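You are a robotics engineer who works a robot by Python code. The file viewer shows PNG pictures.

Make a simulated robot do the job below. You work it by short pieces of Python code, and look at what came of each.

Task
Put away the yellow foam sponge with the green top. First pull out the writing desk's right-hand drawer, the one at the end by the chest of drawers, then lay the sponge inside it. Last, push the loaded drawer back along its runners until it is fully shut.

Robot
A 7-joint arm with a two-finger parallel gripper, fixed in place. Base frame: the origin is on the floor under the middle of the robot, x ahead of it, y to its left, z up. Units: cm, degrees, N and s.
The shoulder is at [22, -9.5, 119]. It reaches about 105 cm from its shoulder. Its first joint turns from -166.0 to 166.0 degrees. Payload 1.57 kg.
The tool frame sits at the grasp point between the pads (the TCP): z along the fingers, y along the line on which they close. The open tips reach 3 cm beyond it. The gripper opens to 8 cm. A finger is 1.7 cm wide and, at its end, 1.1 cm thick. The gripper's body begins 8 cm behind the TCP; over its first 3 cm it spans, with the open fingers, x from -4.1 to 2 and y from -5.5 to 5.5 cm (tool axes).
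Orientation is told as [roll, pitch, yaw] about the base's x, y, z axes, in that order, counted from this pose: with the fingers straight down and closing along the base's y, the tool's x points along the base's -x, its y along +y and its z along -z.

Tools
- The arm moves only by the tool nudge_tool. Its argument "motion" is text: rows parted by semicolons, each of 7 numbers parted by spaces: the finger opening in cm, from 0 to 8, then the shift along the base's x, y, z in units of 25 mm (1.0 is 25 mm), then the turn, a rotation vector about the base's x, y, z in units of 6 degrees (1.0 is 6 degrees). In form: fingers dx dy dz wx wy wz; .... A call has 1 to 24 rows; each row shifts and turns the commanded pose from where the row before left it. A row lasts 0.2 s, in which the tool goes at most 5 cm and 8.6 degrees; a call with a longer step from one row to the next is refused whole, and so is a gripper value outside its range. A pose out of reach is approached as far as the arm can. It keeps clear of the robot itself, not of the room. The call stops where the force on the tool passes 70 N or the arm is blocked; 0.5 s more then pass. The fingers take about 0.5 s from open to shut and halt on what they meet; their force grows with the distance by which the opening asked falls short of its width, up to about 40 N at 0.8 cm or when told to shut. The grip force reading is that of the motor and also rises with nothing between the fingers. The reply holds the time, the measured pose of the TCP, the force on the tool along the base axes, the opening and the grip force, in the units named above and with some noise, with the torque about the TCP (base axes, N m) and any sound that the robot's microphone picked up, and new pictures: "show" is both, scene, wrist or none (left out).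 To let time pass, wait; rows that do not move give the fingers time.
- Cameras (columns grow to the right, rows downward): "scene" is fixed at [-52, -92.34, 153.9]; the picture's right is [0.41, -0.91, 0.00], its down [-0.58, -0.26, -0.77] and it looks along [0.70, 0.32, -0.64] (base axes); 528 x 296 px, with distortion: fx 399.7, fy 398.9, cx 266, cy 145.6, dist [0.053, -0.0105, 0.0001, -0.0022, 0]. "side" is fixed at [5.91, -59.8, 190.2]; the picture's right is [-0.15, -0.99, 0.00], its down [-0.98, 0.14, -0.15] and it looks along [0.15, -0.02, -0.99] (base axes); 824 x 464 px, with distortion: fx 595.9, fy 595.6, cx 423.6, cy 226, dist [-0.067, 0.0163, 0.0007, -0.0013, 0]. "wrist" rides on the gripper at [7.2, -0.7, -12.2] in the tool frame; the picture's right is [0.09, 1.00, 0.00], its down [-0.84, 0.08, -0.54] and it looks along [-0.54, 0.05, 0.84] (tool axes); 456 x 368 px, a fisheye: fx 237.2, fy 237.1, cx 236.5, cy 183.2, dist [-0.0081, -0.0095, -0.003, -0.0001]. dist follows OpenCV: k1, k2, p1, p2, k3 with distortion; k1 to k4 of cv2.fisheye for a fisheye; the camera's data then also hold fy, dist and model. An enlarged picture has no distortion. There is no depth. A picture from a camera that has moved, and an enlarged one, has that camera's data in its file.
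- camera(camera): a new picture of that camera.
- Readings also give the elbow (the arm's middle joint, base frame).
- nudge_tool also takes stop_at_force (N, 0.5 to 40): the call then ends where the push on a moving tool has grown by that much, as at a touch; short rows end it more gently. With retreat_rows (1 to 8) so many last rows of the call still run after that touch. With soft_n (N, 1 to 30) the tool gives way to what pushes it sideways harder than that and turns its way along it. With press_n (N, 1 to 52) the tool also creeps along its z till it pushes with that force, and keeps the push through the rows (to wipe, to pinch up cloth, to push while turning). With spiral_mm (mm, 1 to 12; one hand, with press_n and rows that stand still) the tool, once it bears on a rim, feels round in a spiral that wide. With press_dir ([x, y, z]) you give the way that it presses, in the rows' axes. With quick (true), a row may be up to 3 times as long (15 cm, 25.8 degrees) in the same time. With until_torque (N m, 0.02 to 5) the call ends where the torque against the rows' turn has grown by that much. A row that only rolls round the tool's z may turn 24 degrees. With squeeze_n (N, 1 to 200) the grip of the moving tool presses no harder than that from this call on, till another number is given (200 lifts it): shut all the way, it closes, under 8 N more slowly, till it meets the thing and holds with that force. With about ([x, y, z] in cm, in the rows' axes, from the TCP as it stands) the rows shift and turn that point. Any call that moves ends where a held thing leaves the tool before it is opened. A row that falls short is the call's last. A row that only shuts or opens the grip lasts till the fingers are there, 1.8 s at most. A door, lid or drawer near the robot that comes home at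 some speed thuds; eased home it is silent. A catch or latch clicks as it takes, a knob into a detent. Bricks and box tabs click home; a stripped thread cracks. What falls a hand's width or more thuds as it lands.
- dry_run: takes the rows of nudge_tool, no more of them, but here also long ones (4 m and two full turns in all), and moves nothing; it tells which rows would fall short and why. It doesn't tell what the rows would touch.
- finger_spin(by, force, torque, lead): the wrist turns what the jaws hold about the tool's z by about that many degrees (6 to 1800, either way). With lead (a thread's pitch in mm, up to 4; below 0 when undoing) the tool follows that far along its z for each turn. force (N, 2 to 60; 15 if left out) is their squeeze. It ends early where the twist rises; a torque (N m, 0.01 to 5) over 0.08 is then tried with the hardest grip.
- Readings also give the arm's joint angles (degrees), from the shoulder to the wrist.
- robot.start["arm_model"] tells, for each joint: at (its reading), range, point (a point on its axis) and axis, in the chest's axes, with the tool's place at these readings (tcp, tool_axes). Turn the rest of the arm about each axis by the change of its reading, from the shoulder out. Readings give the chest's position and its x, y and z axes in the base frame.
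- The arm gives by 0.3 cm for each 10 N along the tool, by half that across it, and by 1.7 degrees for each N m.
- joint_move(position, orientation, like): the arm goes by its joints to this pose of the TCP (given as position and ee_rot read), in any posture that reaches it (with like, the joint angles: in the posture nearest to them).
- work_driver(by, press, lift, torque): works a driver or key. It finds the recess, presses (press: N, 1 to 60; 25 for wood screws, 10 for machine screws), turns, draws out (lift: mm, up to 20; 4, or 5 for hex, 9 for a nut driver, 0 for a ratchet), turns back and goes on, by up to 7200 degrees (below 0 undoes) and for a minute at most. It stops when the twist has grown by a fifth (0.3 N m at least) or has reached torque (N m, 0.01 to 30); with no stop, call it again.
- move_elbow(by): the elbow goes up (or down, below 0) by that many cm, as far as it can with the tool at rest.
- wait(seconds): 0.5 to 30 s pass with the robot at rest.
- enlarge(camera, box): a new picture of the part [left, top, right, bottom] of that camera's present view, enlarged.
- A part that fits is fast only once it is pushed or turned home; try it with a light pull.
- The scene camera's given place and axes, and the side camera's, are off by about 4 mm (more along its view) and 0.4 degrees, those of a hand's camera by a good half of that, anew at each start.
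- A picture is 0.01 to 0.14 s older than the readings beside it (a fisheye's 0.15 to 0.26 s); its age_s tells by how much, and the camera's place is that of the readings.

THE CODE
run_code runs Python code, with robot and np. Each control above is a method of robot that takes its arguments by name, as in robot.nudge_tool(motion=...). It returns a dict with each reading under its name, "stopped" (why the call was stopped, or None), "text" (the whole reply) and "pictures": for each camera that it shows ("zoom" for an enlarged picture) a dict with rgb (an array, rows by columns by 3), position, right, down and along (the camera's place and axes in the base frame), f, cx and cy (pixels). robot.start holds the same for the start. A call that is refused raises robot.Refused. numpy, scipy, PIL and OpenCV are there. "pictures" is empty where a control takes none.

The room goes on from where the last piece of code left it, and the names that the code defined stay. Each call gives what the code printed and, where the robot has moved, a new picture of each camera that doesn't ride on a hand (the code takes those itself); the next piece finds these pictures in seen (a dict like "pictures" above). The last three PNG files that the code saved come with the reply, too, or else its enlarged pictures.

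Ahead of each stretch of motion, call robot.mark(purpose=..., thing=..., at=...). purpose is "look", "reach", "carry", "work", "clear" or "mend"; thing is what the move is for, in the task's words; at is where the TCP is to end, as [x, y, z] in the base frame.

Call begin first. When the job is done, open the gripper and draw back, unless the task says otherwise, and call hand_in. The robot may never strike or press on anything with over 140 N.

Request:
begin()

```text
The code runs in /workdir/runs/start0.
t: 0.0
position: [36.64, -51.15, 97.22]
ee_rot: [0.0, 0.0, 0.0]
wrist_force: [-1.3, 0.0, -0.5]
wrist_torque: [0.0, 0.01, 0.01]
width: 8.01
gripper_force: 0.0
joint angles: [69.6, 31.1, -1.1, 127.2, -4.8, 25.0, -78.4]
elbow: [31.05, -33.82, 153.93]
chest position: [21.99, -0.14, 118.91]
chest axes: [[1.0, 0.0, -0.0007], [0.0, 1.0, 0.0015], [0.0007, -0.0015, 1.0]]
at 0 s; pictures: scene, side
```

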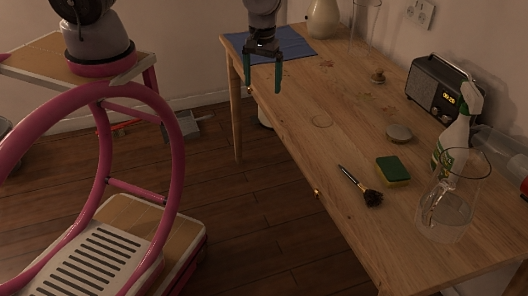

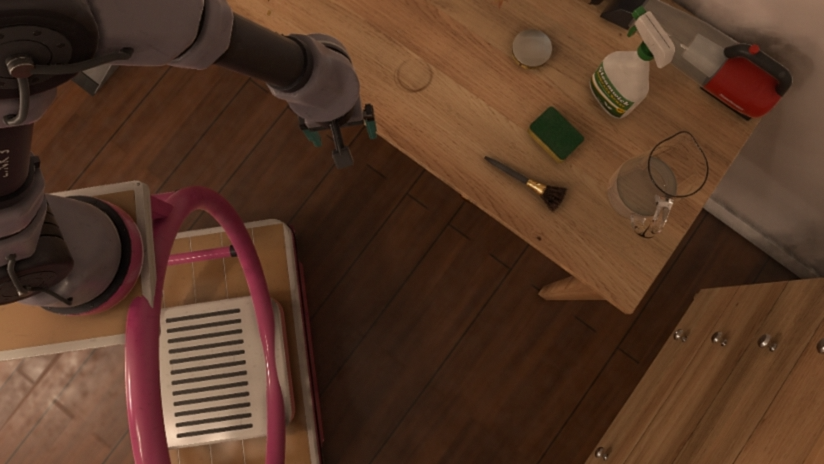

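```python
s=robot.start
print(s.keys())
print(s['text'])
print(s['arm_model'])
for k,p in s['pictures'].items():
    print(k,{a:b for a,b in p.items() if a!='rgb'})
from PIL import Image
r=robot.enlarge(camera='scene',box=[210,10,528,296])
print(r['text']); print({a:b for a,b in r['pictures']['zoom'].items() if a!='rgb'}, r['pictures']['zoom']['rgb'].shape)
r=robot.enlarge(camera='scene',box=[280,150,400,230])
r=robot.camera(camera='wrist')
print({a:b for a,b in r['pictures']['wrist'].items() if a!='rgb'})
w0=r['pictures']['wrist']
```

```text
dict_keys(['stopped', 'text', 't', 'position', 'ee_rot', 'wrist_force', 'wrist_torque', 'width', 'gripper_force', 'joint angles', 'elbow', 'chest position', 'chest axes', 'pictures', 'arm_model'])
t: 0.0
position: [36.64, -51.15, 97.22]
ee_rot: [0.0, 0.0, 0.0]
wrist_force: [-1.3, 0.0, -0.5]
wrist_torque: [0.0, 0.01, 0.01]
width: 8.01
gripper_force: 0.0
joint angles: [69.6, 31.1, -1.1, 127.2, -4.8, 25.0, -78.4]
elbow: [31.05, -33.82, 153.93]
chest position: [21.99, -0.14, 118.91]
chest axes: [[1.0, 0.0, -0.0007], [0.0, 1.0, 0.0015], [0.0007, -0.0015, 1.0]]
{'at': [69.62, 31.1, -1.13, 127.24, -4.77, 25.03, -78.38], 'range': [[-164.0, 164.0], [-84.0, 118.0], [-147.0, 147.0], [2.0, 147.0], [-164.0, 164.0], [-164.0, 164.0], [-172.0, 172.0]], 'point': [[-0.08, -9.34, -14.92], [-0.09, -9.32, 0.08], [2.25, -15.61, 11.25], [8.84, -33.59, 35.24], [11.51, -41.49, 25.29], [14.51, -50.74, 0.96], [14.52, -50.75, -6.04]], 'axis': [[0.0007, -0.0015, -1.0], [0.9374, 0.3482, 0.0001], [0.1792, -0.4828, 0.8572], [0.9431, 0.3322, -0.01], [0.1144, -0.3529, -0.9286], [0.8486, 0.1732, -0.4999], [0.0009, -0.0024, -1.0]], 'slides': [False, False, False, False, False, False, False], 'tcp': [14.53, -50.79, -21.54], 'tool_axes': [[-1.0, 0.0, -0.0009], [0.0, 1.0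, -0.0024], [0.0009, -0.0024, -1.0]]}
scene {'position': array([-52.  , -92.34, 153.9 ]), 'right': array([ 0.4107, -0.9118,  0.    ]), 'down': array([-0.5797, -0.2611, -0.7719]), 'along': array([ 0.7038,  0.317 , -0.6358]), 'f': 399.7, 'cx': 266.0, 'cy': 145.6, 'fy': 398.9, 'dist': array([ 0.053 , -0.0105,  0.0001, -0.0022,  0.    ]), 'model': 'radial', 'age_s': 0.083}
wrist {'position': array([ 29.28, -51.76, 109.33]), 'right': array([-0.0927,  0.9956,  0.0016]), 'down': array([0.8368, 0.077 , 0.542 ]), 'along': array([ 0.5395,  0.0516, -0.8404]), 'f': 237.2, 'cx': 236.5, 'cy': 183.2, 'fy': 237.1, 'dist': array([-0.0081, -0.0095, -0.003 , -0.0001]), 'model': 'fisheye', 'age_s': 0.242}
side {'position': array([  5.91, -59.8 , 190.2 ]), 'right': array([-0.1465, -0.9892,  0.    ]), 'down': array([-0.9784,  0.1449, -0.1476]), 'along': array([ 0.146 , -0.0216, -0.989 ]), 'f': 595.9, 'cx': 423.6, 'cy': 226.0, 'fy': 595.6, 'dist': array([-0.067 ,  0.0163,  0.0007, -0.0013,  0.    ]), 'model': 'radial', 'age_s': 0.075}
1.04 times; it has an f, cx and cy of its own
{'position': array([-52.  , -92.34, 153.9 ]), 'right': array([ 0.4107, -0.9118,  0.    ]), 'down': array([-0.5797, -0.2611, -0.7719]), 'along': array([ 0.7038,  0.317 , -0.6358]), 'f': 416.4, 'cx': 246.8, 'cy': 140.4, 'age_s': 0.083} (296, 528, 3)
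{'position': array([ 29.28, -51.76, 109.33]), 'right': array([-0.0927,  0.9956,  0.0016]), 'down': array([0.8368, 0.077 , 0.542 ]), 'along': array([ 0.5395,  0.0516, -0.8404]), 'f': 237.2, 'cx': 236.5, 'cy': 183.2, 'fy': 237.1, 'dist': array([-0.0081, -0.0095, -0.003 , -0.0001]), 'model': 'fisheye', 'age_s': 0.242}
at 0 s; pictures: 002_zoom.png, 003_zoom.png
```

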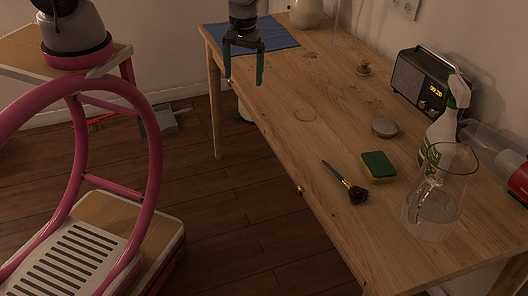

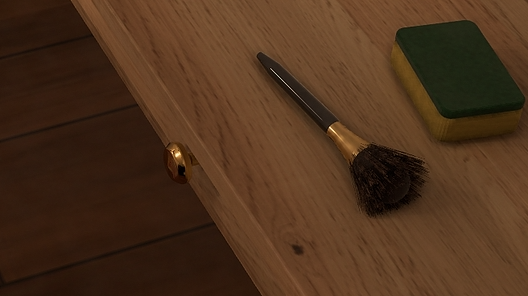

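```python
import cv2
def save(p,name,sc=2,gamma=0.7):
    im=p['rgb'] if isinstance(p,dict) else p
    im=(255*(im/255.)**gamma).astype(np.uint8)
    im=cv2.resize(im,None,fx=sc,fy=sc,interpolation=cv2.INTER_CUBIC)
    Image.fromarray(im).save(name)
save(w0,'w0.png')
save(s['pictures']['side'],'side0.png')
save(s['pictures']['scene'],'scene0.png',3)
```

```text
at 0 s; pictures: w0.png, side0.png, scene0.png
```

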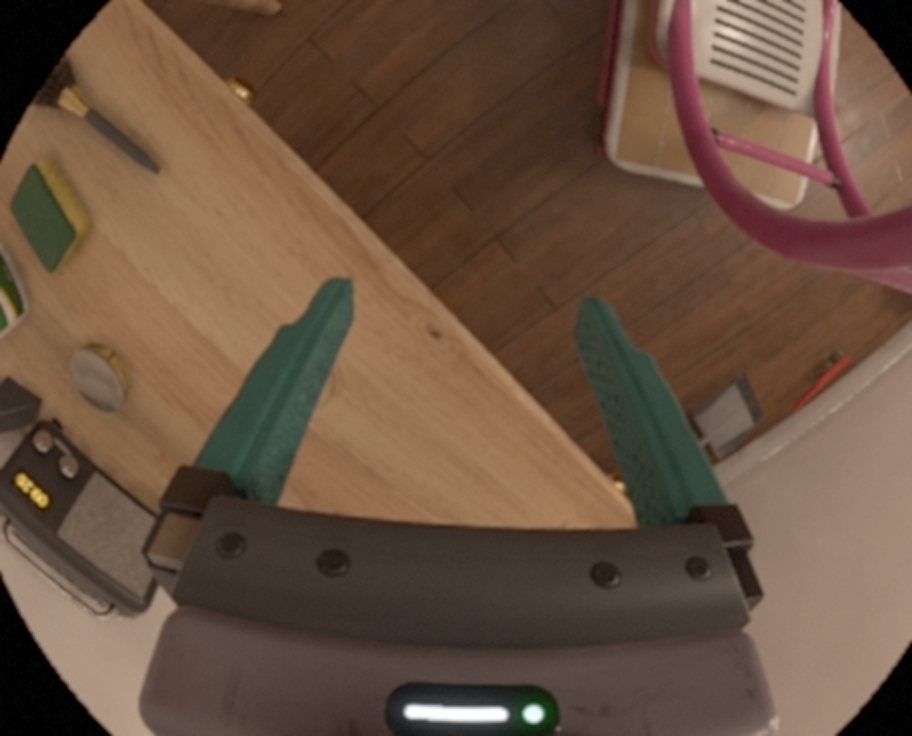

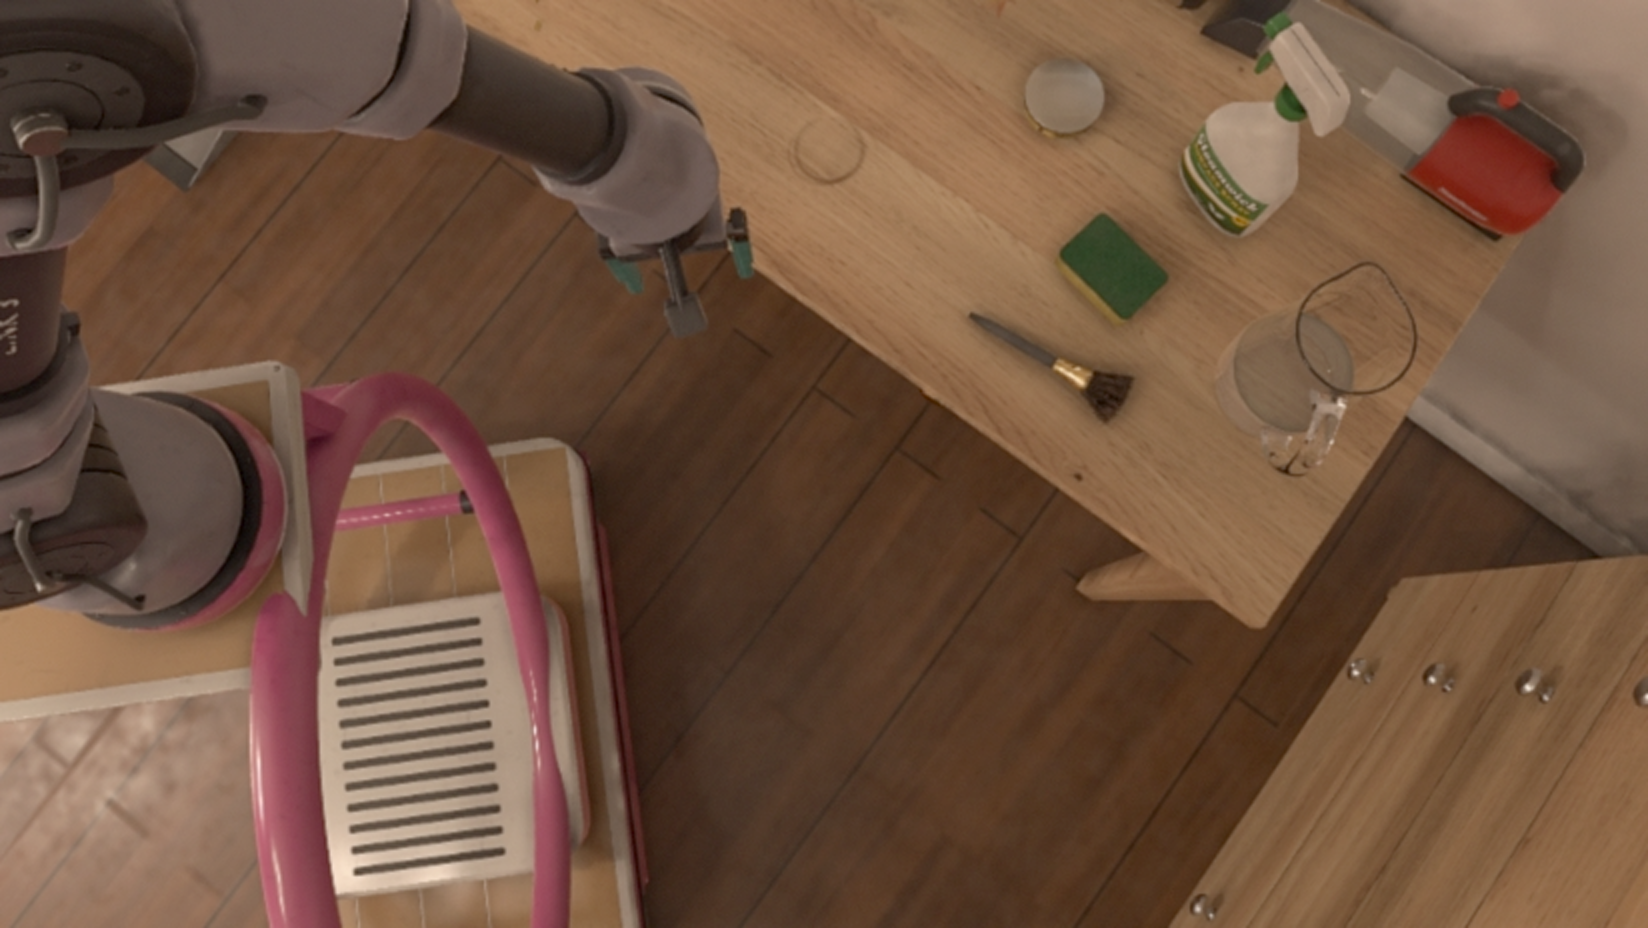

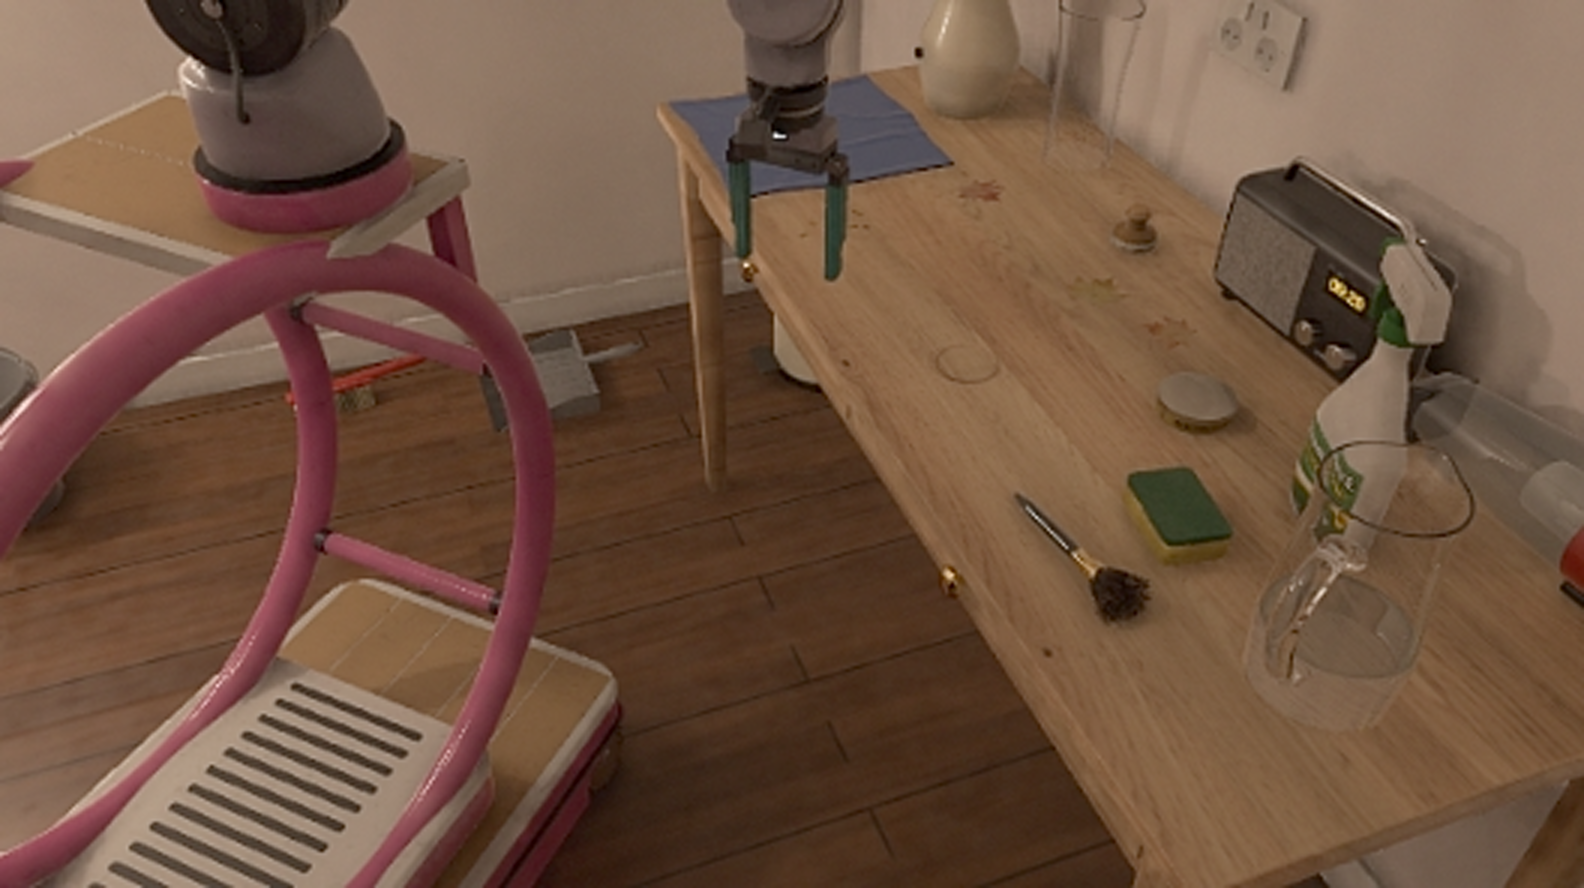

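```python
def ray(p,u,v):
    f=p['f'];fy=p.get('fy',f)
    K=np.array([[f,0,p['cx']],[0,fy,p['cy']],[0,0,1.]])
    pt=np.array([[[u,v]]],float)
    if p.get('model')=='fisheye':
        x,y=cv2.fisheye.undistortPoints(pt,K,np.array(p['dist'],float))[0,0]
    elif p.get('dist') is not None:
        x,y=cv2.undistortPoints(pt,K,np.array(p['dist'],float))[0,0]
    else:
        x,y=(u-p['cx'])/f,(v-p['cy'])/fy
    d=x*np.array(p['right'])+y*np.array(p['down'])+np.array(p['along'])
    return np.array(p['position'],float),d/np.linalg.norm(d)
def proj(p,P):
    P=np.atleast_2d(np.array(P,float))-p['position']
    Q=np.stack([P@p['right'],P@p['down'],P@p['along']],1)
    f=p['f'];fy=p.get('fy',f)
    K=np.array([[f,0,p['cx']],[0,fy,p['cy']],[0,0,1.]])
    if p.get('model')=='fisheye':
        return cv2.fisheye.projectPoints(Q[None],np.zeros(3),np.zeros(3),K,np.array(p['dist'],float))[0][0]
    d=p.get('dist'); d=np.zeros(5) if d is None else np.array(d,float)
    return cv2.projectPoints(Q,np.zeros(3),np.zeros(3),K,d)[0][:,0]
def tri(*rays):
    A=np.zeros((3,3));b=np.zeros(3)
    for o,d in rays:
        M=np.eye(3)-np.outer(d,d);A+=M;b+=M@o
    P=np.linalg.solve(A,b)
    return P,[float(np.linalg.norm(np.cross(P-o,d))) for o,d in rays]
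def onz(r,z):
    o,d=r;return o+d*(z-o[2])/d[2]
np.set_printoptions(precision=2,suppress=True)
def zoom(cam,box,name,sc=2):
    p=robot.enlarge(camera=cam,box=box)['pictures']['zoom'];save(p,name,sc);return p
za=zoom('scene',[300,145,428,225],'za.png')
zb=zoom('side',[440,95,620,250],'zb.png')
zc=zoom('wrist',[70,10,170,90],'zc.png')
print(za['f'],zb['f'],zc['f'],zc['along'])
```

```text
1479.8 1747.3 525.1 [ 0.54  0.05 -0.84]
at 0 s; pictures: za.png, zb.png, zc.png
```

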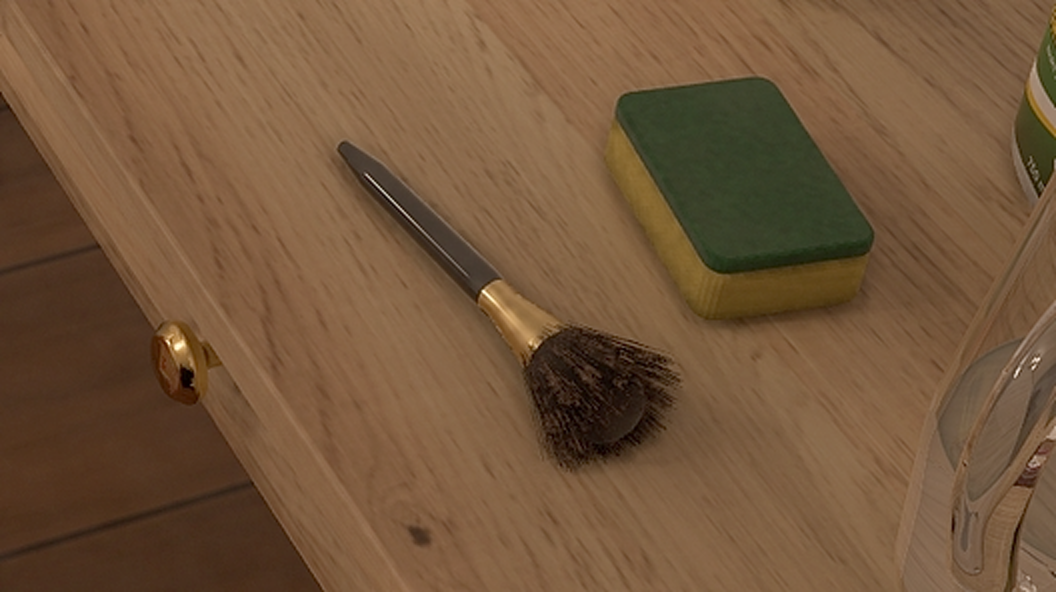

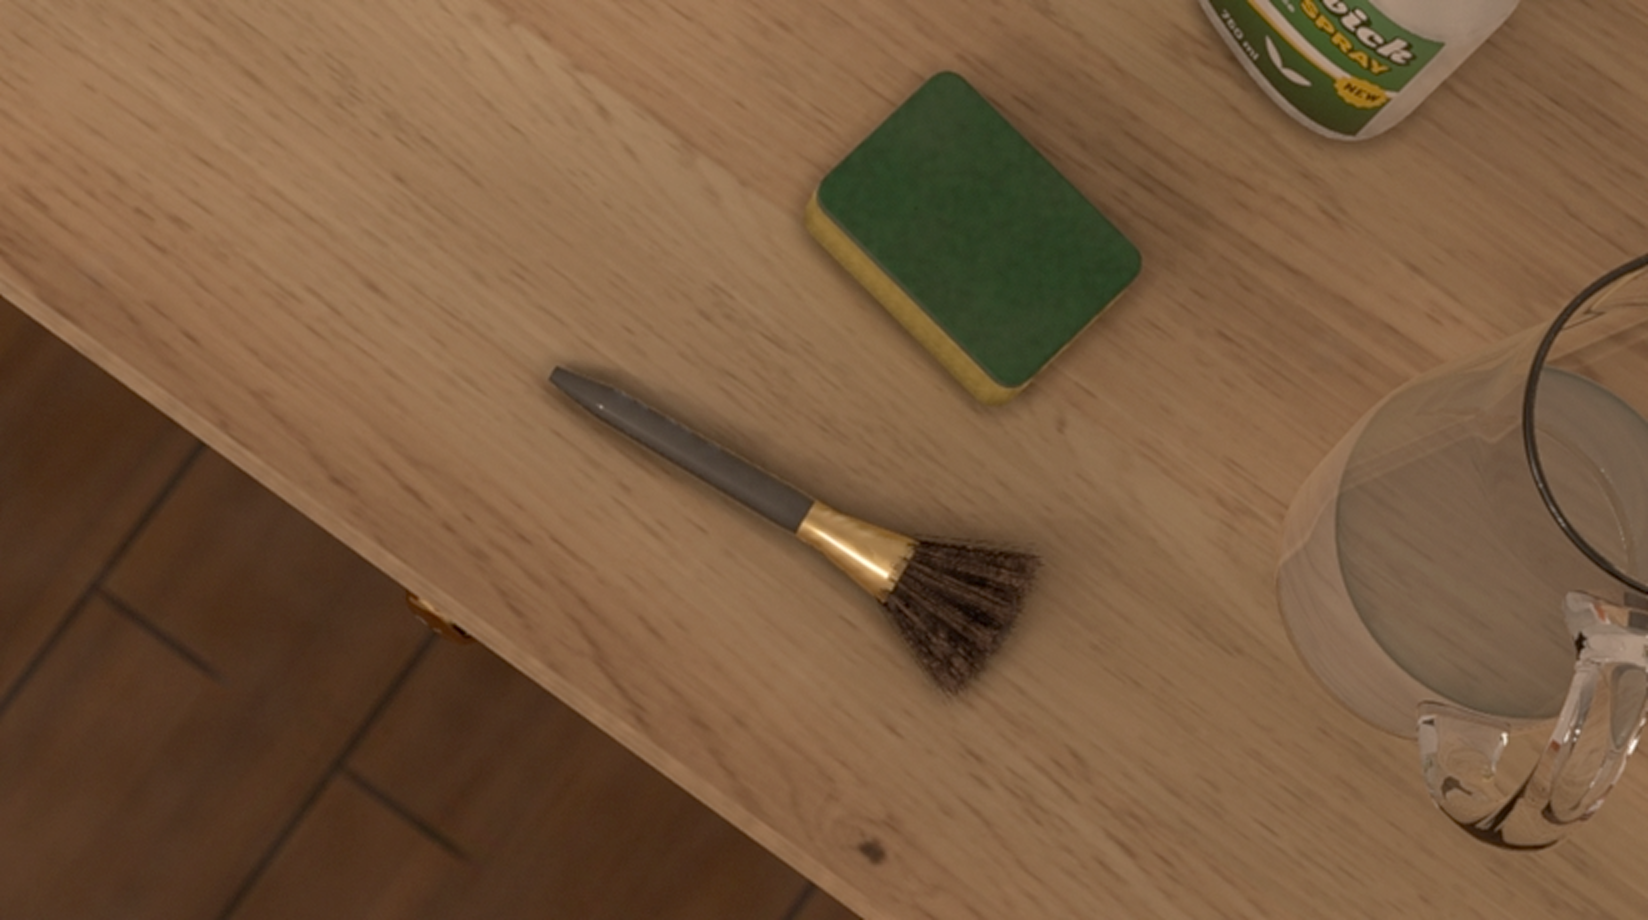

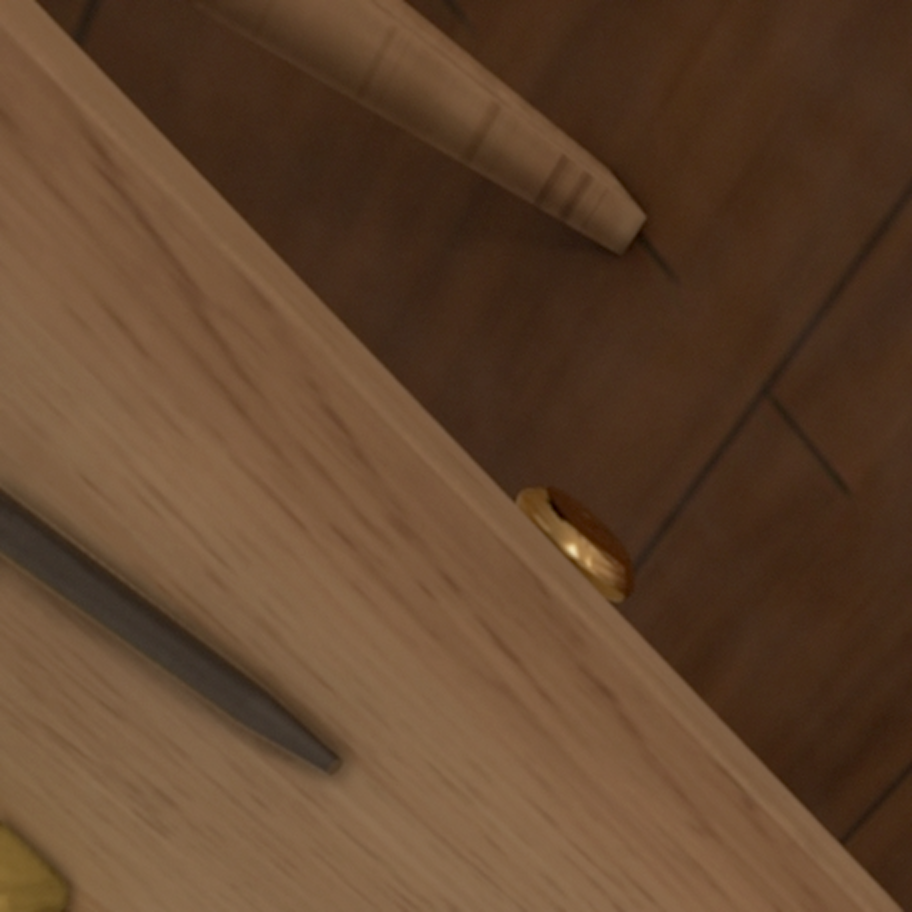

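```python
def R2(p,u,v,sc=2): return ray(p,(u+.5)/sc-.5,(v+.5)/sc-.5)
print('knot',tri(R2(za,420,535),R2(zb,872,851)))
print('knot2',tri(R2(za,755,354),R2(zb,1061,426)))
print('brush tip',tri(R2(za,343,146),R2(zb,554,374)),tri(R2(za,343,146),R2(zb,554,374),R2(zc,337,767)))
print('knob',tri(R2(za,180,362),R2(zc,575,547)),tri(R2(za,180,362),R2(zb,443,612)),tri(R2(za,180,362),R2(zb,443,612),R2(zc,575,547)))
for a,b in [((621,96),(815,192)),((766,76),(946,65)),((877,241),(1146,262)),((713,262),(1012,393))]:
    print('sp',tri(R2(za,*a),R2(zb,*b)))
print('sp bottom',tri(R2(za,705,319),R2(zb,988,405)))
for z in [74,75,76]:
    print(z,[onz(R2(zb,*q),z) for q in [(0,295),(863,919)]],[onz(R2(za,*q),z) for q in [(0,30),(405,591)]])
    print([onz(R2(s['pictures']['side'],*q),z) for q in [(460,22),(760,272),(1260,632),(1520,240)]])
```

```text
knot (array([ 17.14, -84.13,  75.75]), [0.026685769358972506, 0.026685769359008647])
knot2 (array([ 30.4 , -92.96,  75.77]), [0.05147274346973331, 0.05147274346976743])
brush tip (array([ 34.52, -76.28,  76.34]), [0.025825969354262256, 0.02582596935428557]) (array([ 34.47, -76.27,  76.37]), [0.04422914921841734, 0.03966359303281155, 0.05661145428328068])
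knob (array([ 28.55, -72.42,  68.35]), [0.09902911537294413, 0.09902911537295282]) (array([ 28.59, -72.22,  68.15]), [0.103088839253962, 0.10308883925393429]) (array([ 28.54, -72.31,  68.37]), [0.08358261736831765, 0.20369605592982032, 0.18901473573147134])
sp (array([ 38.8 , -85.6 ,  78.83]), [0.17634682213783268, 0.17634682213782077])
sp (array([ 42.45, -90.57,  78.76]), [0.05888025754808039, 0.05888025754806841])
sp (array([ 34.83, -95.91,  78.73]), [0.07404645573974958, 0.07404645573970867])
sp (array([ 31.06, -90.69,  78.92]), [0.07540659984303384, 0.07540659984302747])
sp bottom (array([ 31.56, -90.84,  75.58]), [0.1783507099484764, 0.17835070994846877])
74 [array([ 40.64, -58.23,  74.  ]), array([ 15.09, -83.78,  74.  ])] [array([ 38.26, -60.62,  74.  ]), array([ 16.07, -84.16,  74.  ])]
[array([ 74.71, -28.53,  74.  ]), array([ 42.62, -56.28,  74.  ]), array([ -0.3 , -99.49,  74.  ]), array([  34.94, -134.75,   74.  ])]
75 [array([ 40.34, -58.25,  75.  ]), array([ 15.01, -83.58,  75.  ])] [array([ 37.13, -61.02,  75.  ]), array([ 15.22, -84.26,  75.  ])]
[array([ 74.12, -28.8 ,  75.  ]), array([ 42.3 , -56.31,  75.  ]), array([ -0.25, -99.14,  75.  ]), array([  34.69, -134.1 ,   75.  ])]
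76 [array([ 40.04, -58.26,  76.  ]), array([ 14.93, -83.37,  76.  ])] [array([ 36.  , -61.42,  76.  ]), array([ 14.37, -84.37,  76.  ])]
[array([ 73.53, -29.07,  76.  ]), array([ 41.99, -56.34,  76.  ]), array([ -0.19, -98.8 ,  76.  ]), array([  34.44, -133.46,   76.  ])]
at 0 s; pictures: none, as the robot has not moved
```

```python
from scipy.spatial.transform import Rotation as Rot, Slerp
R0=np.diag([-1.,1,-1])
def ori(rpy): return Rot.from_euler('xyz',rpy,degrees=True)
def axes(R): return R.as_matrix()@R0
n=np.array([1,-1,0])/2**.5; t=np.array([1,1,0])/2**.5; up=np.array([0,0,1.])
K=np.array([28.55,-72.35,68.35])
def rows_from(poses,p0,r0):
    out=[]
    for g,p,r in poses:
        d=(np.array(p)-p0)/2.5; w=(r*r0.inv()).as_rotvec(degrees=True)/6
        out.append('%.2f '%g+' '.join('%.4f'%x for x in [*d,*w])); p0=np.array(p);r0=r
    return '; '.join(out)
cur_p=np.array(s['position']);cur_r=ori(s['ee_rot'])
for pit in [45,55,60,70]:
    R=ori([0,-pit,-45]); z=axes(R)[:,2]
    G=K-1.8*z
    r=robot.dry_run(motion=rows_from([(6,G-7*z,R),(6,G,R),(3,G-10*n,R),(3,G-20*n,R),(3,G-25*n,R),(3,G-30*n,R)],cur_p,cur_r))
    print(pit,z,r['text'])
zd=zoom('scene',[300,180,340,206],'zd.png')
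ze=zoom('scene',[212,22,300,110],'ze.png')
zf=zoom('side',[500,200,824,464],'zf.png')
```

```text
45 [ 0.5  -0.5  -0.71] every row is in reach
55 [ 0.58 -0.58 -0.57] every row is in reach
60 [ 0.61 -0.61 -0.5 ] every row is in reach
70 [ 0.66 -0.66 -0.34] every row is in reach
at 0 s; pictures: scene, side, zd.png, ze.png, zf.png
```

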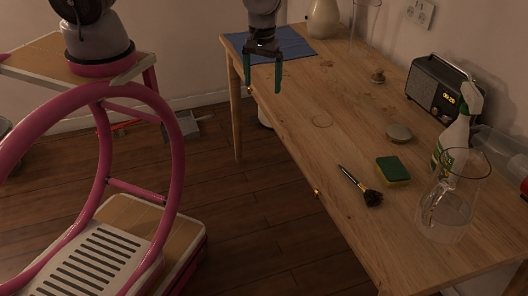

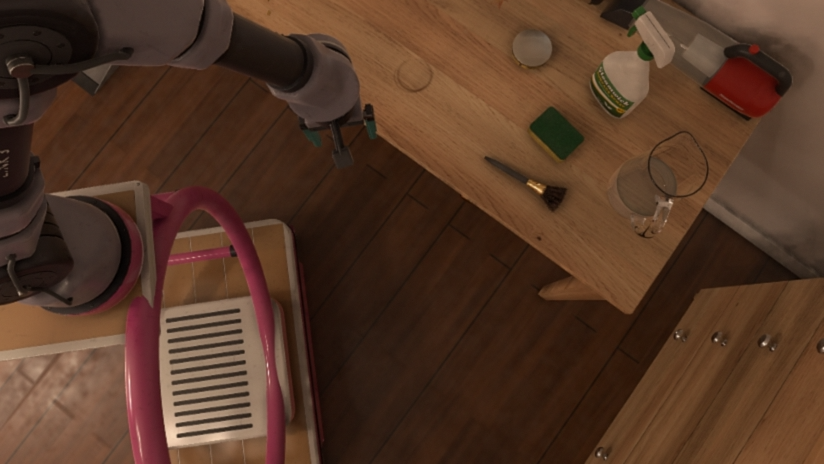

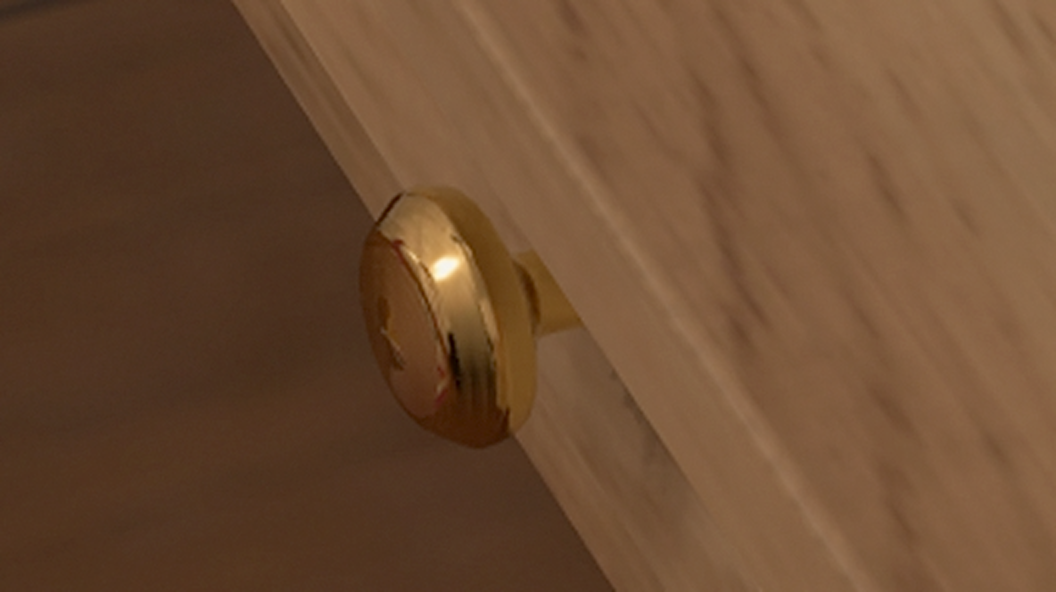

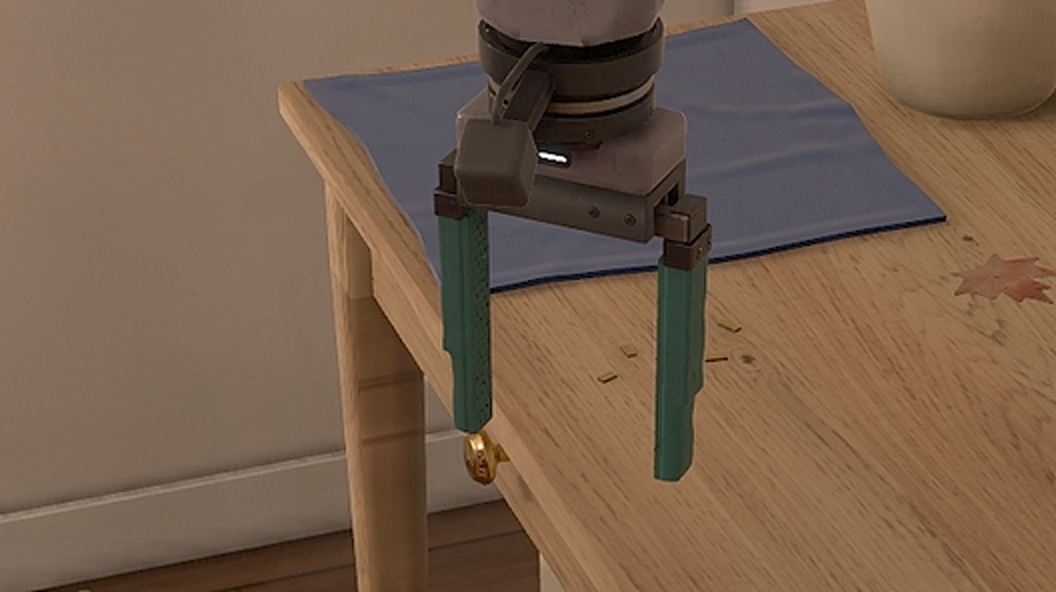

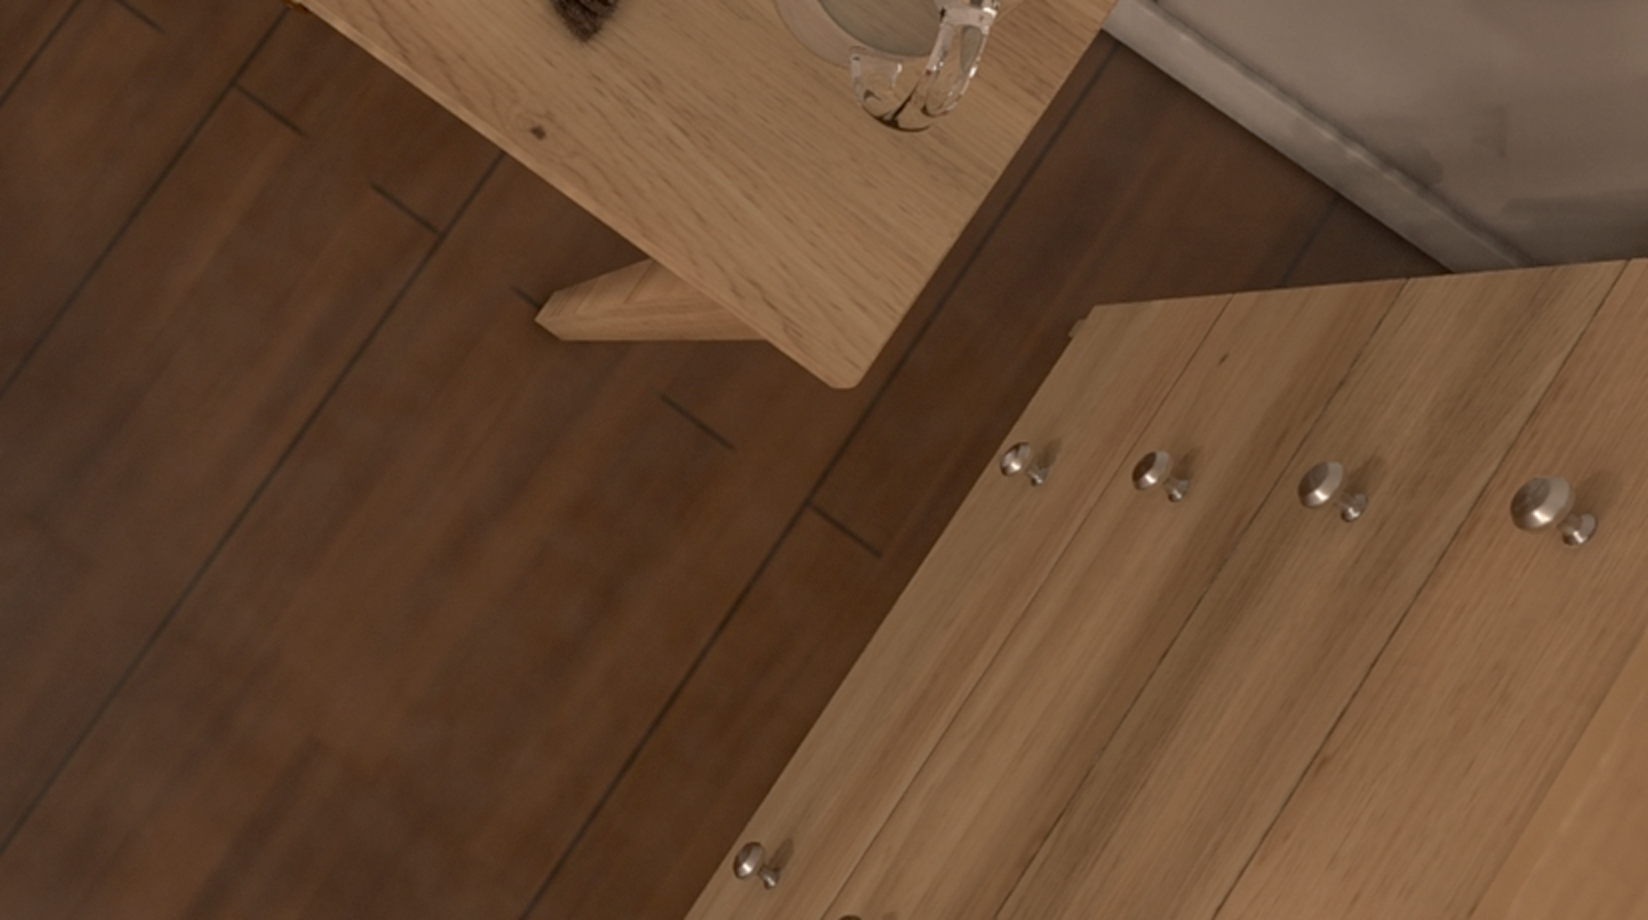

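```python
from scipy.special import comb
def bez(P,u):
    P=np.array(P,float);m=len(P)-1
    return sum(comb(m,i)*u**i*(1-u)**(m-i)*P[i] for i in range(m+1))
def ease(N,a=0.25):
    x=(np.arange(N)+.5)/N
    v=np.minimum(1,np.minimum(x/a,(1-x)/a))
    return np.cumsum(v)/v.sum()
def steps(poses):
    p0,r0=cur_p,cur_r;o=[]
    for g,p,r in poses:
        o.append((np.linalg.norm(p-p0),np.degrees((r*r0.inv()).magnitude())));p0,r0=p,r
    return np.array(o)
def go(poses,**kw):
    global cur_p,cur_r,last
    last=robot.nudge_tool(motion=rows_from(poses,cur_p,cur_r),**kw)
    print(last['text'])
    if last['stopped'] or 'soft_n' in kw or 'press_n' in kw:
        cur_p=np.array(last['position']);cur_r=ori(last['ee_rot'])
    else:
        cur_p=np.array(poses[-1][1]);cur_r=poses[-1][2]
    return last
def D(p): return np.array([np.dot(p,n),np.dot(p,t),p[2]])
def W(a,b,c): return a*n+b*t+c*up
print('knob diam',265/2/zd['f']*np.dot(K-zd['position'],zd['along']))
RK=ori([0,-60,-45]); zk=axes(RK)[:,2]
G=K-1.8*zk; PRE=G-7*zk
sl=Slerp([0,1],Rot.concatenate([cur_r,RK]))
ctrl=[cur_p,PRE-10*zk+2*up,PRE]
poses=[(8-2*u,bez(ctrl,u),sl(min(u,1))) for u in ease(14)]
print(steps(poses).max(0))
for g,p,r in poses: print(D(p+3*axes(r)[:,2]))
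d=robot.dry_run(motion=rows_from(poses,cur_p,cur_r));print(d['text'])
if 'every row' in d['text']:
    robot.mark(purpose='reach',thing="knob of the writing desk's right-hand drawer",at=[float(x) for x in G])
    r=go(poses,show='wrist')
    w1=robot.camera(camera='wrist')['pictures']['wrist'];save(w1,'w1.png')
    print(proj(w1,K))
```

```text
knob diam 3.414663394640388
[4.48 6.97]
[ 61.93 -10.8   93.75]
[ 61.53 -12.38  92.37]
[ 60.97 -14.86  90.15]
[ 60.43 -18.03  87.24]
[ 60.17 -20.86  84.54]
[ 60.19 -23.34  82.05]
[ 60.48 -25.47  79.78]
[ 61.03 -27.26  77.73]
[ 61.84 -28.7   75.88]
[ 62.91 -29.79  74.24]
[ 64.24 -30.53  72.8 ]
[ 65.35 -30.85  71.9 ]
[ 66.07 -30.95  71.41]
[ 66.32 -30.97  71.25]
every row is in reach
t: 3.8
position: [23.03, -66.78, 72.89]
ee_rot: [-0.4, -59.9, -44.7]
wrist_force: [-0.3, 0.1, 0.6]
wrist_torque: [0.04, 0.0, 0.0]
width: 6.21
gripper_force: 0.1
joint angles: [155.4, 106.2, 53.6, 103.9, -15.7, -6.5, -96.0]
elbow: [-14.35, -29.64, 104.88]
joints allow a turn about the tool's z of: [100.0, -280.0]
chest position: [21.94, -0.13, 118.92]
chest axes: [[1.0, 0.0, -0.0003], [0.0, 1.0, 0.0015], [0.0003, -0.0015, 1.0]]
[[235.74 125.3 ]]
at 4 s; pictures: scene, side, w1.png
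```

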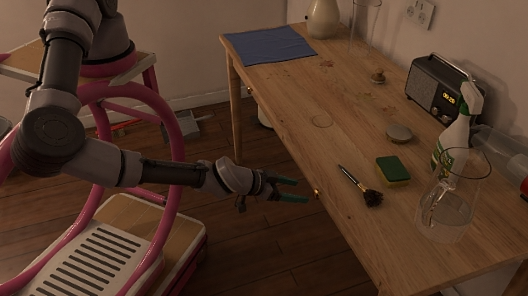

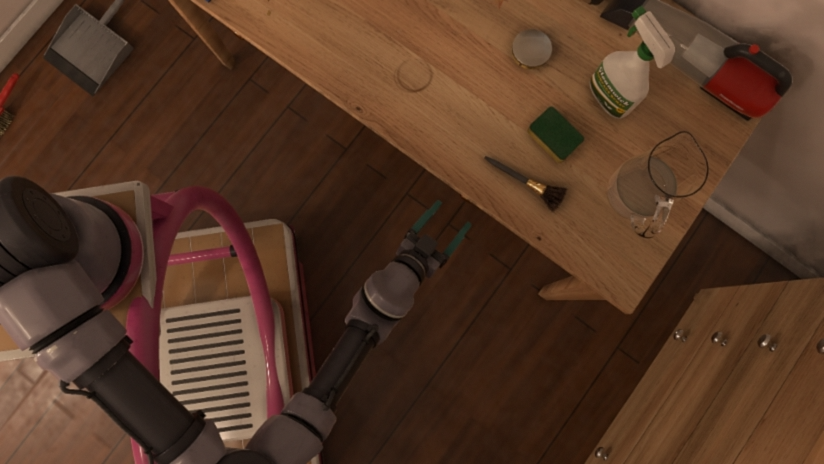

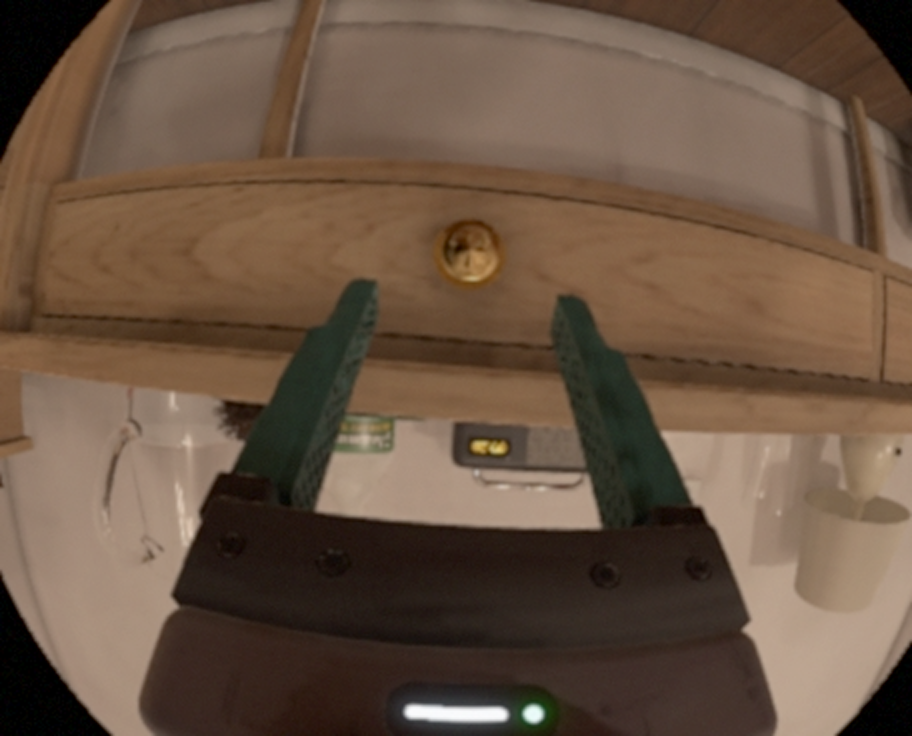

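```python
zg=zoom('wrist',[185,75,285,215],'zg.png')
def onn(r,a):
    o,d=r;return o+d*(a-o@n)/(d@n)
P,e=tri(R2(w1,469.5,253),R2(zd,450,317),R2(zc,575,547));print(P,D(P),e,D(K))
print('cam',D(w1['position']))
for a in [73,73.5,74,74.5,75]:
    print(a,'rail bottom scene',D(onn(R2(zd,235,0),a)),D(onn(R2(zd,615,591),a)),'wrist',D(onn(R2(w1,476,163),a)), 'front',[D(onn(R2(w1,*q),a)) for q in [(475,186),(462,339),(50,203),(35,316),(875,270),(873,379)]])
print('desk edge',D(onn(R2(w1,460,367),69.6)),D(onn(R2(w1,455,420),69.6)))
print(robot.dry_run(motion=rows_from([(6,G,RK),(3,G-10*n,RK),(3,G-20*n,RK),(3,G-25*n,RK),(3,G-30*n,RK),(3,G-35*n,RK)],cur_p,cur_r))['text'])
```

```text
[ 28.52 -72.43  68.41] [ 71.38 -31.05  68.41] [0.043888242224085036, 0.11694251856662533, 0.10133835583735962] [ 71.35 -30.97  68.35]
cam [ 49.42 -31.56  72.69]
73 rail bottom scene [ 73.   -21.52  64.7 ] [ 73.   -33.1   64.57] wrist [ 73.   -31.12  63.22] front [array([ 73.  , -31.06,  64.53]), array([ 73.  , -31.05,  72.48]), array([ 73.  , -61.1 ,  64.71]), array([ 73.  , -61.  ,  72.76]), array([73.  , -1.91, 64.45]), array([73.  , -1.74, 72.37])]
73.5 rail bottom scene [ 73.5  -20.61  63.7 ] [ 73.5  -32.32  63.56] wrist [ 73.5  -31.11  63.02] front [array([ 73.5 , -31.05,  64.36]), array([ 73.5 , -31.04,  72.48]), array([ 73.5 , -61.72,  64.54]), array([ 73.5 , -61.63,  72.76]), array([73.5 , -1.28, 64.28]), array([73.5 , -1.1 , 72.36])]
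74 rail bottom scene [ 74.   -19.71  62.7 ] [ 74.   -31.54  62.56] wrist [ 74.   -31.1   62.82] front [array([ 74.  , -31.04,  64.18]), array([ 74.  , -31.03,  72.47]), array([ 74.  , -62.35,  64.37]), array([ 74.  , -62.25,  72.76]), array([74.  , -0.65, 64.1 ]), array([74.  , -0.47, 72.36])]
74.5 rail bottom scene [ 74.5 -18.8  61.7] [ 74.5  -30.77  61.55] wrist [ 74.5  -31.09  62.62] front [array([ 74.5 , -31.03,  64.01]), array([ 74.5 , -31.02,  72.47]), array([ 74.5 , -62.98,  64.2 ]), array([ 74.5 , -62.87,  72.76]), array([74.5 , -0.02, 63.93]), array([74.5 ,  0.16, 72.35])]
75 rail bottom scene [ 75.   -17.9   60.69] [ 75.   -29.99  60.55] wrist [ 75.   -31.08  62.42] front [array([ 75.  , -31.02,  63.84]), array([ 75.  , -31.01,  72.46]), array([ 75.  , -63.6 ,  64.03]), array([ 75.  , -63.5 ,  72.76]), array([75.  ,  0.61, 63.75]), array([75.  ,  0.79, 72.34])]
desk edge [ 69.6  -31.11  73.71] [ 69.6  -31.14  76.  ]
every row is in reach
at 4 s; pictures: scene, side, zg.png
```

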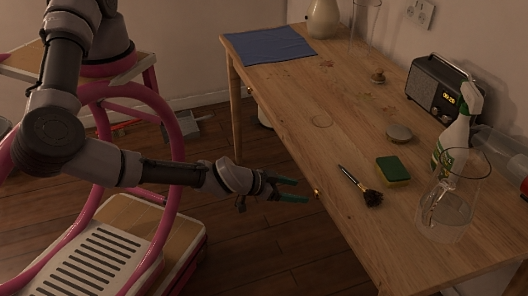

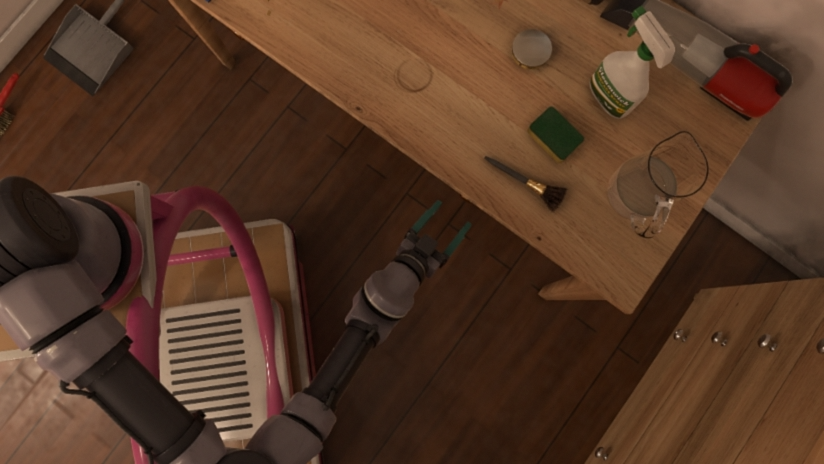

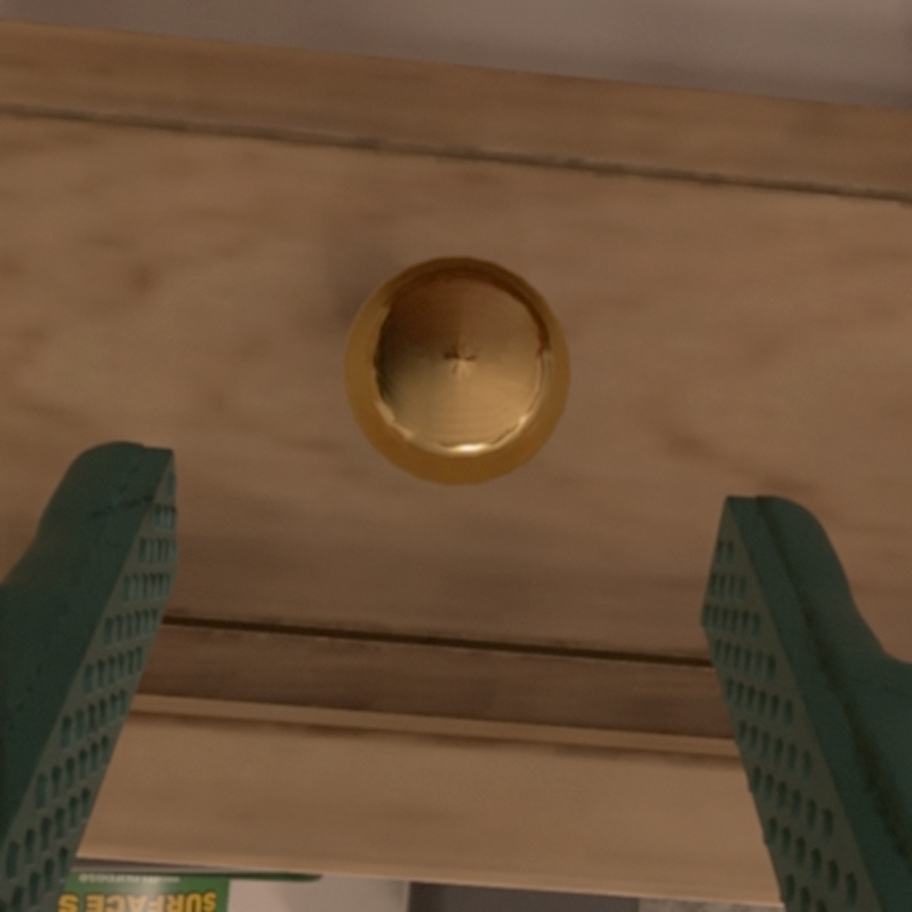

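```python
K=W(71.4,-31.03,68.42)
G=K-1.6*zk
p0=cur_p.copy()
poses=[(6-0.8*u,p0+(G-p0)*u,RK) for u in ease(6,0.35)]
r=go(poses,show='none')
if not r['stopped'] and np.linalg.norm(r['wrist_force'])<5:
    r=go([(0,G,RK)],show='none')
w2=robot.camera(camera='wrist')['pictures']['wrist'];save(w2,'w2.png')
zh=zoom('scene',[270,165,350,215],'zh.png')
```

```text
t: 5.5
position: [27.53, -71.17, 69.18]
ee_rot: [-0.1, -60.0, -44.9]
wrist_force: [0.6, -0.1, -0.7]
wrist_torque: [-0.02, -0.02, 0.0]
width: 5.09
gripper_force: 0.0
joint angles: [146.9, 111.3, 56.3, 94.2, -16.3, -6.0, -95.1]
elbow: [-9.35, -34.19, 101.21]
joints allow a turn about the tool's z of: [110.0, -270.0]
chest position: [21.94, -0.15, 118.91]
chest axes: [[1.0, 0.0, -0.0004], [0.0, 1.0, 0.0016], [0.0004, -0.0016, 1.0]]
t: 6.4
position: [27.57, -71.13, 69.18]
ee_rot: [0.2, -59.7, -45.0]
wrist_force: [1.5, 2.6, -0.6]
mean force: [0.46, 2.64, -0.03]
wrist_torque: [-0.3, 0.01, -0.21]
width: 3.4
gripper_force: 40.2
joint angles: [146.8, 111.1, 56.2, 94.2, -16.3, -6.0, -95.0]
elbow: [-9.2, -34.27, 101.08]
joints allow a turn about the tool's z of: [110.0, -270.0]
chest position: [21.95, -0.15, 118.91]
chest axes: [[1.0, 0.0, -0.0004], [0.0, 1.0, 0.0016], [0.0004, -0.0016, 1.0]]
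at 6 s; pictures: scene, side, w2.png, zh.png
```

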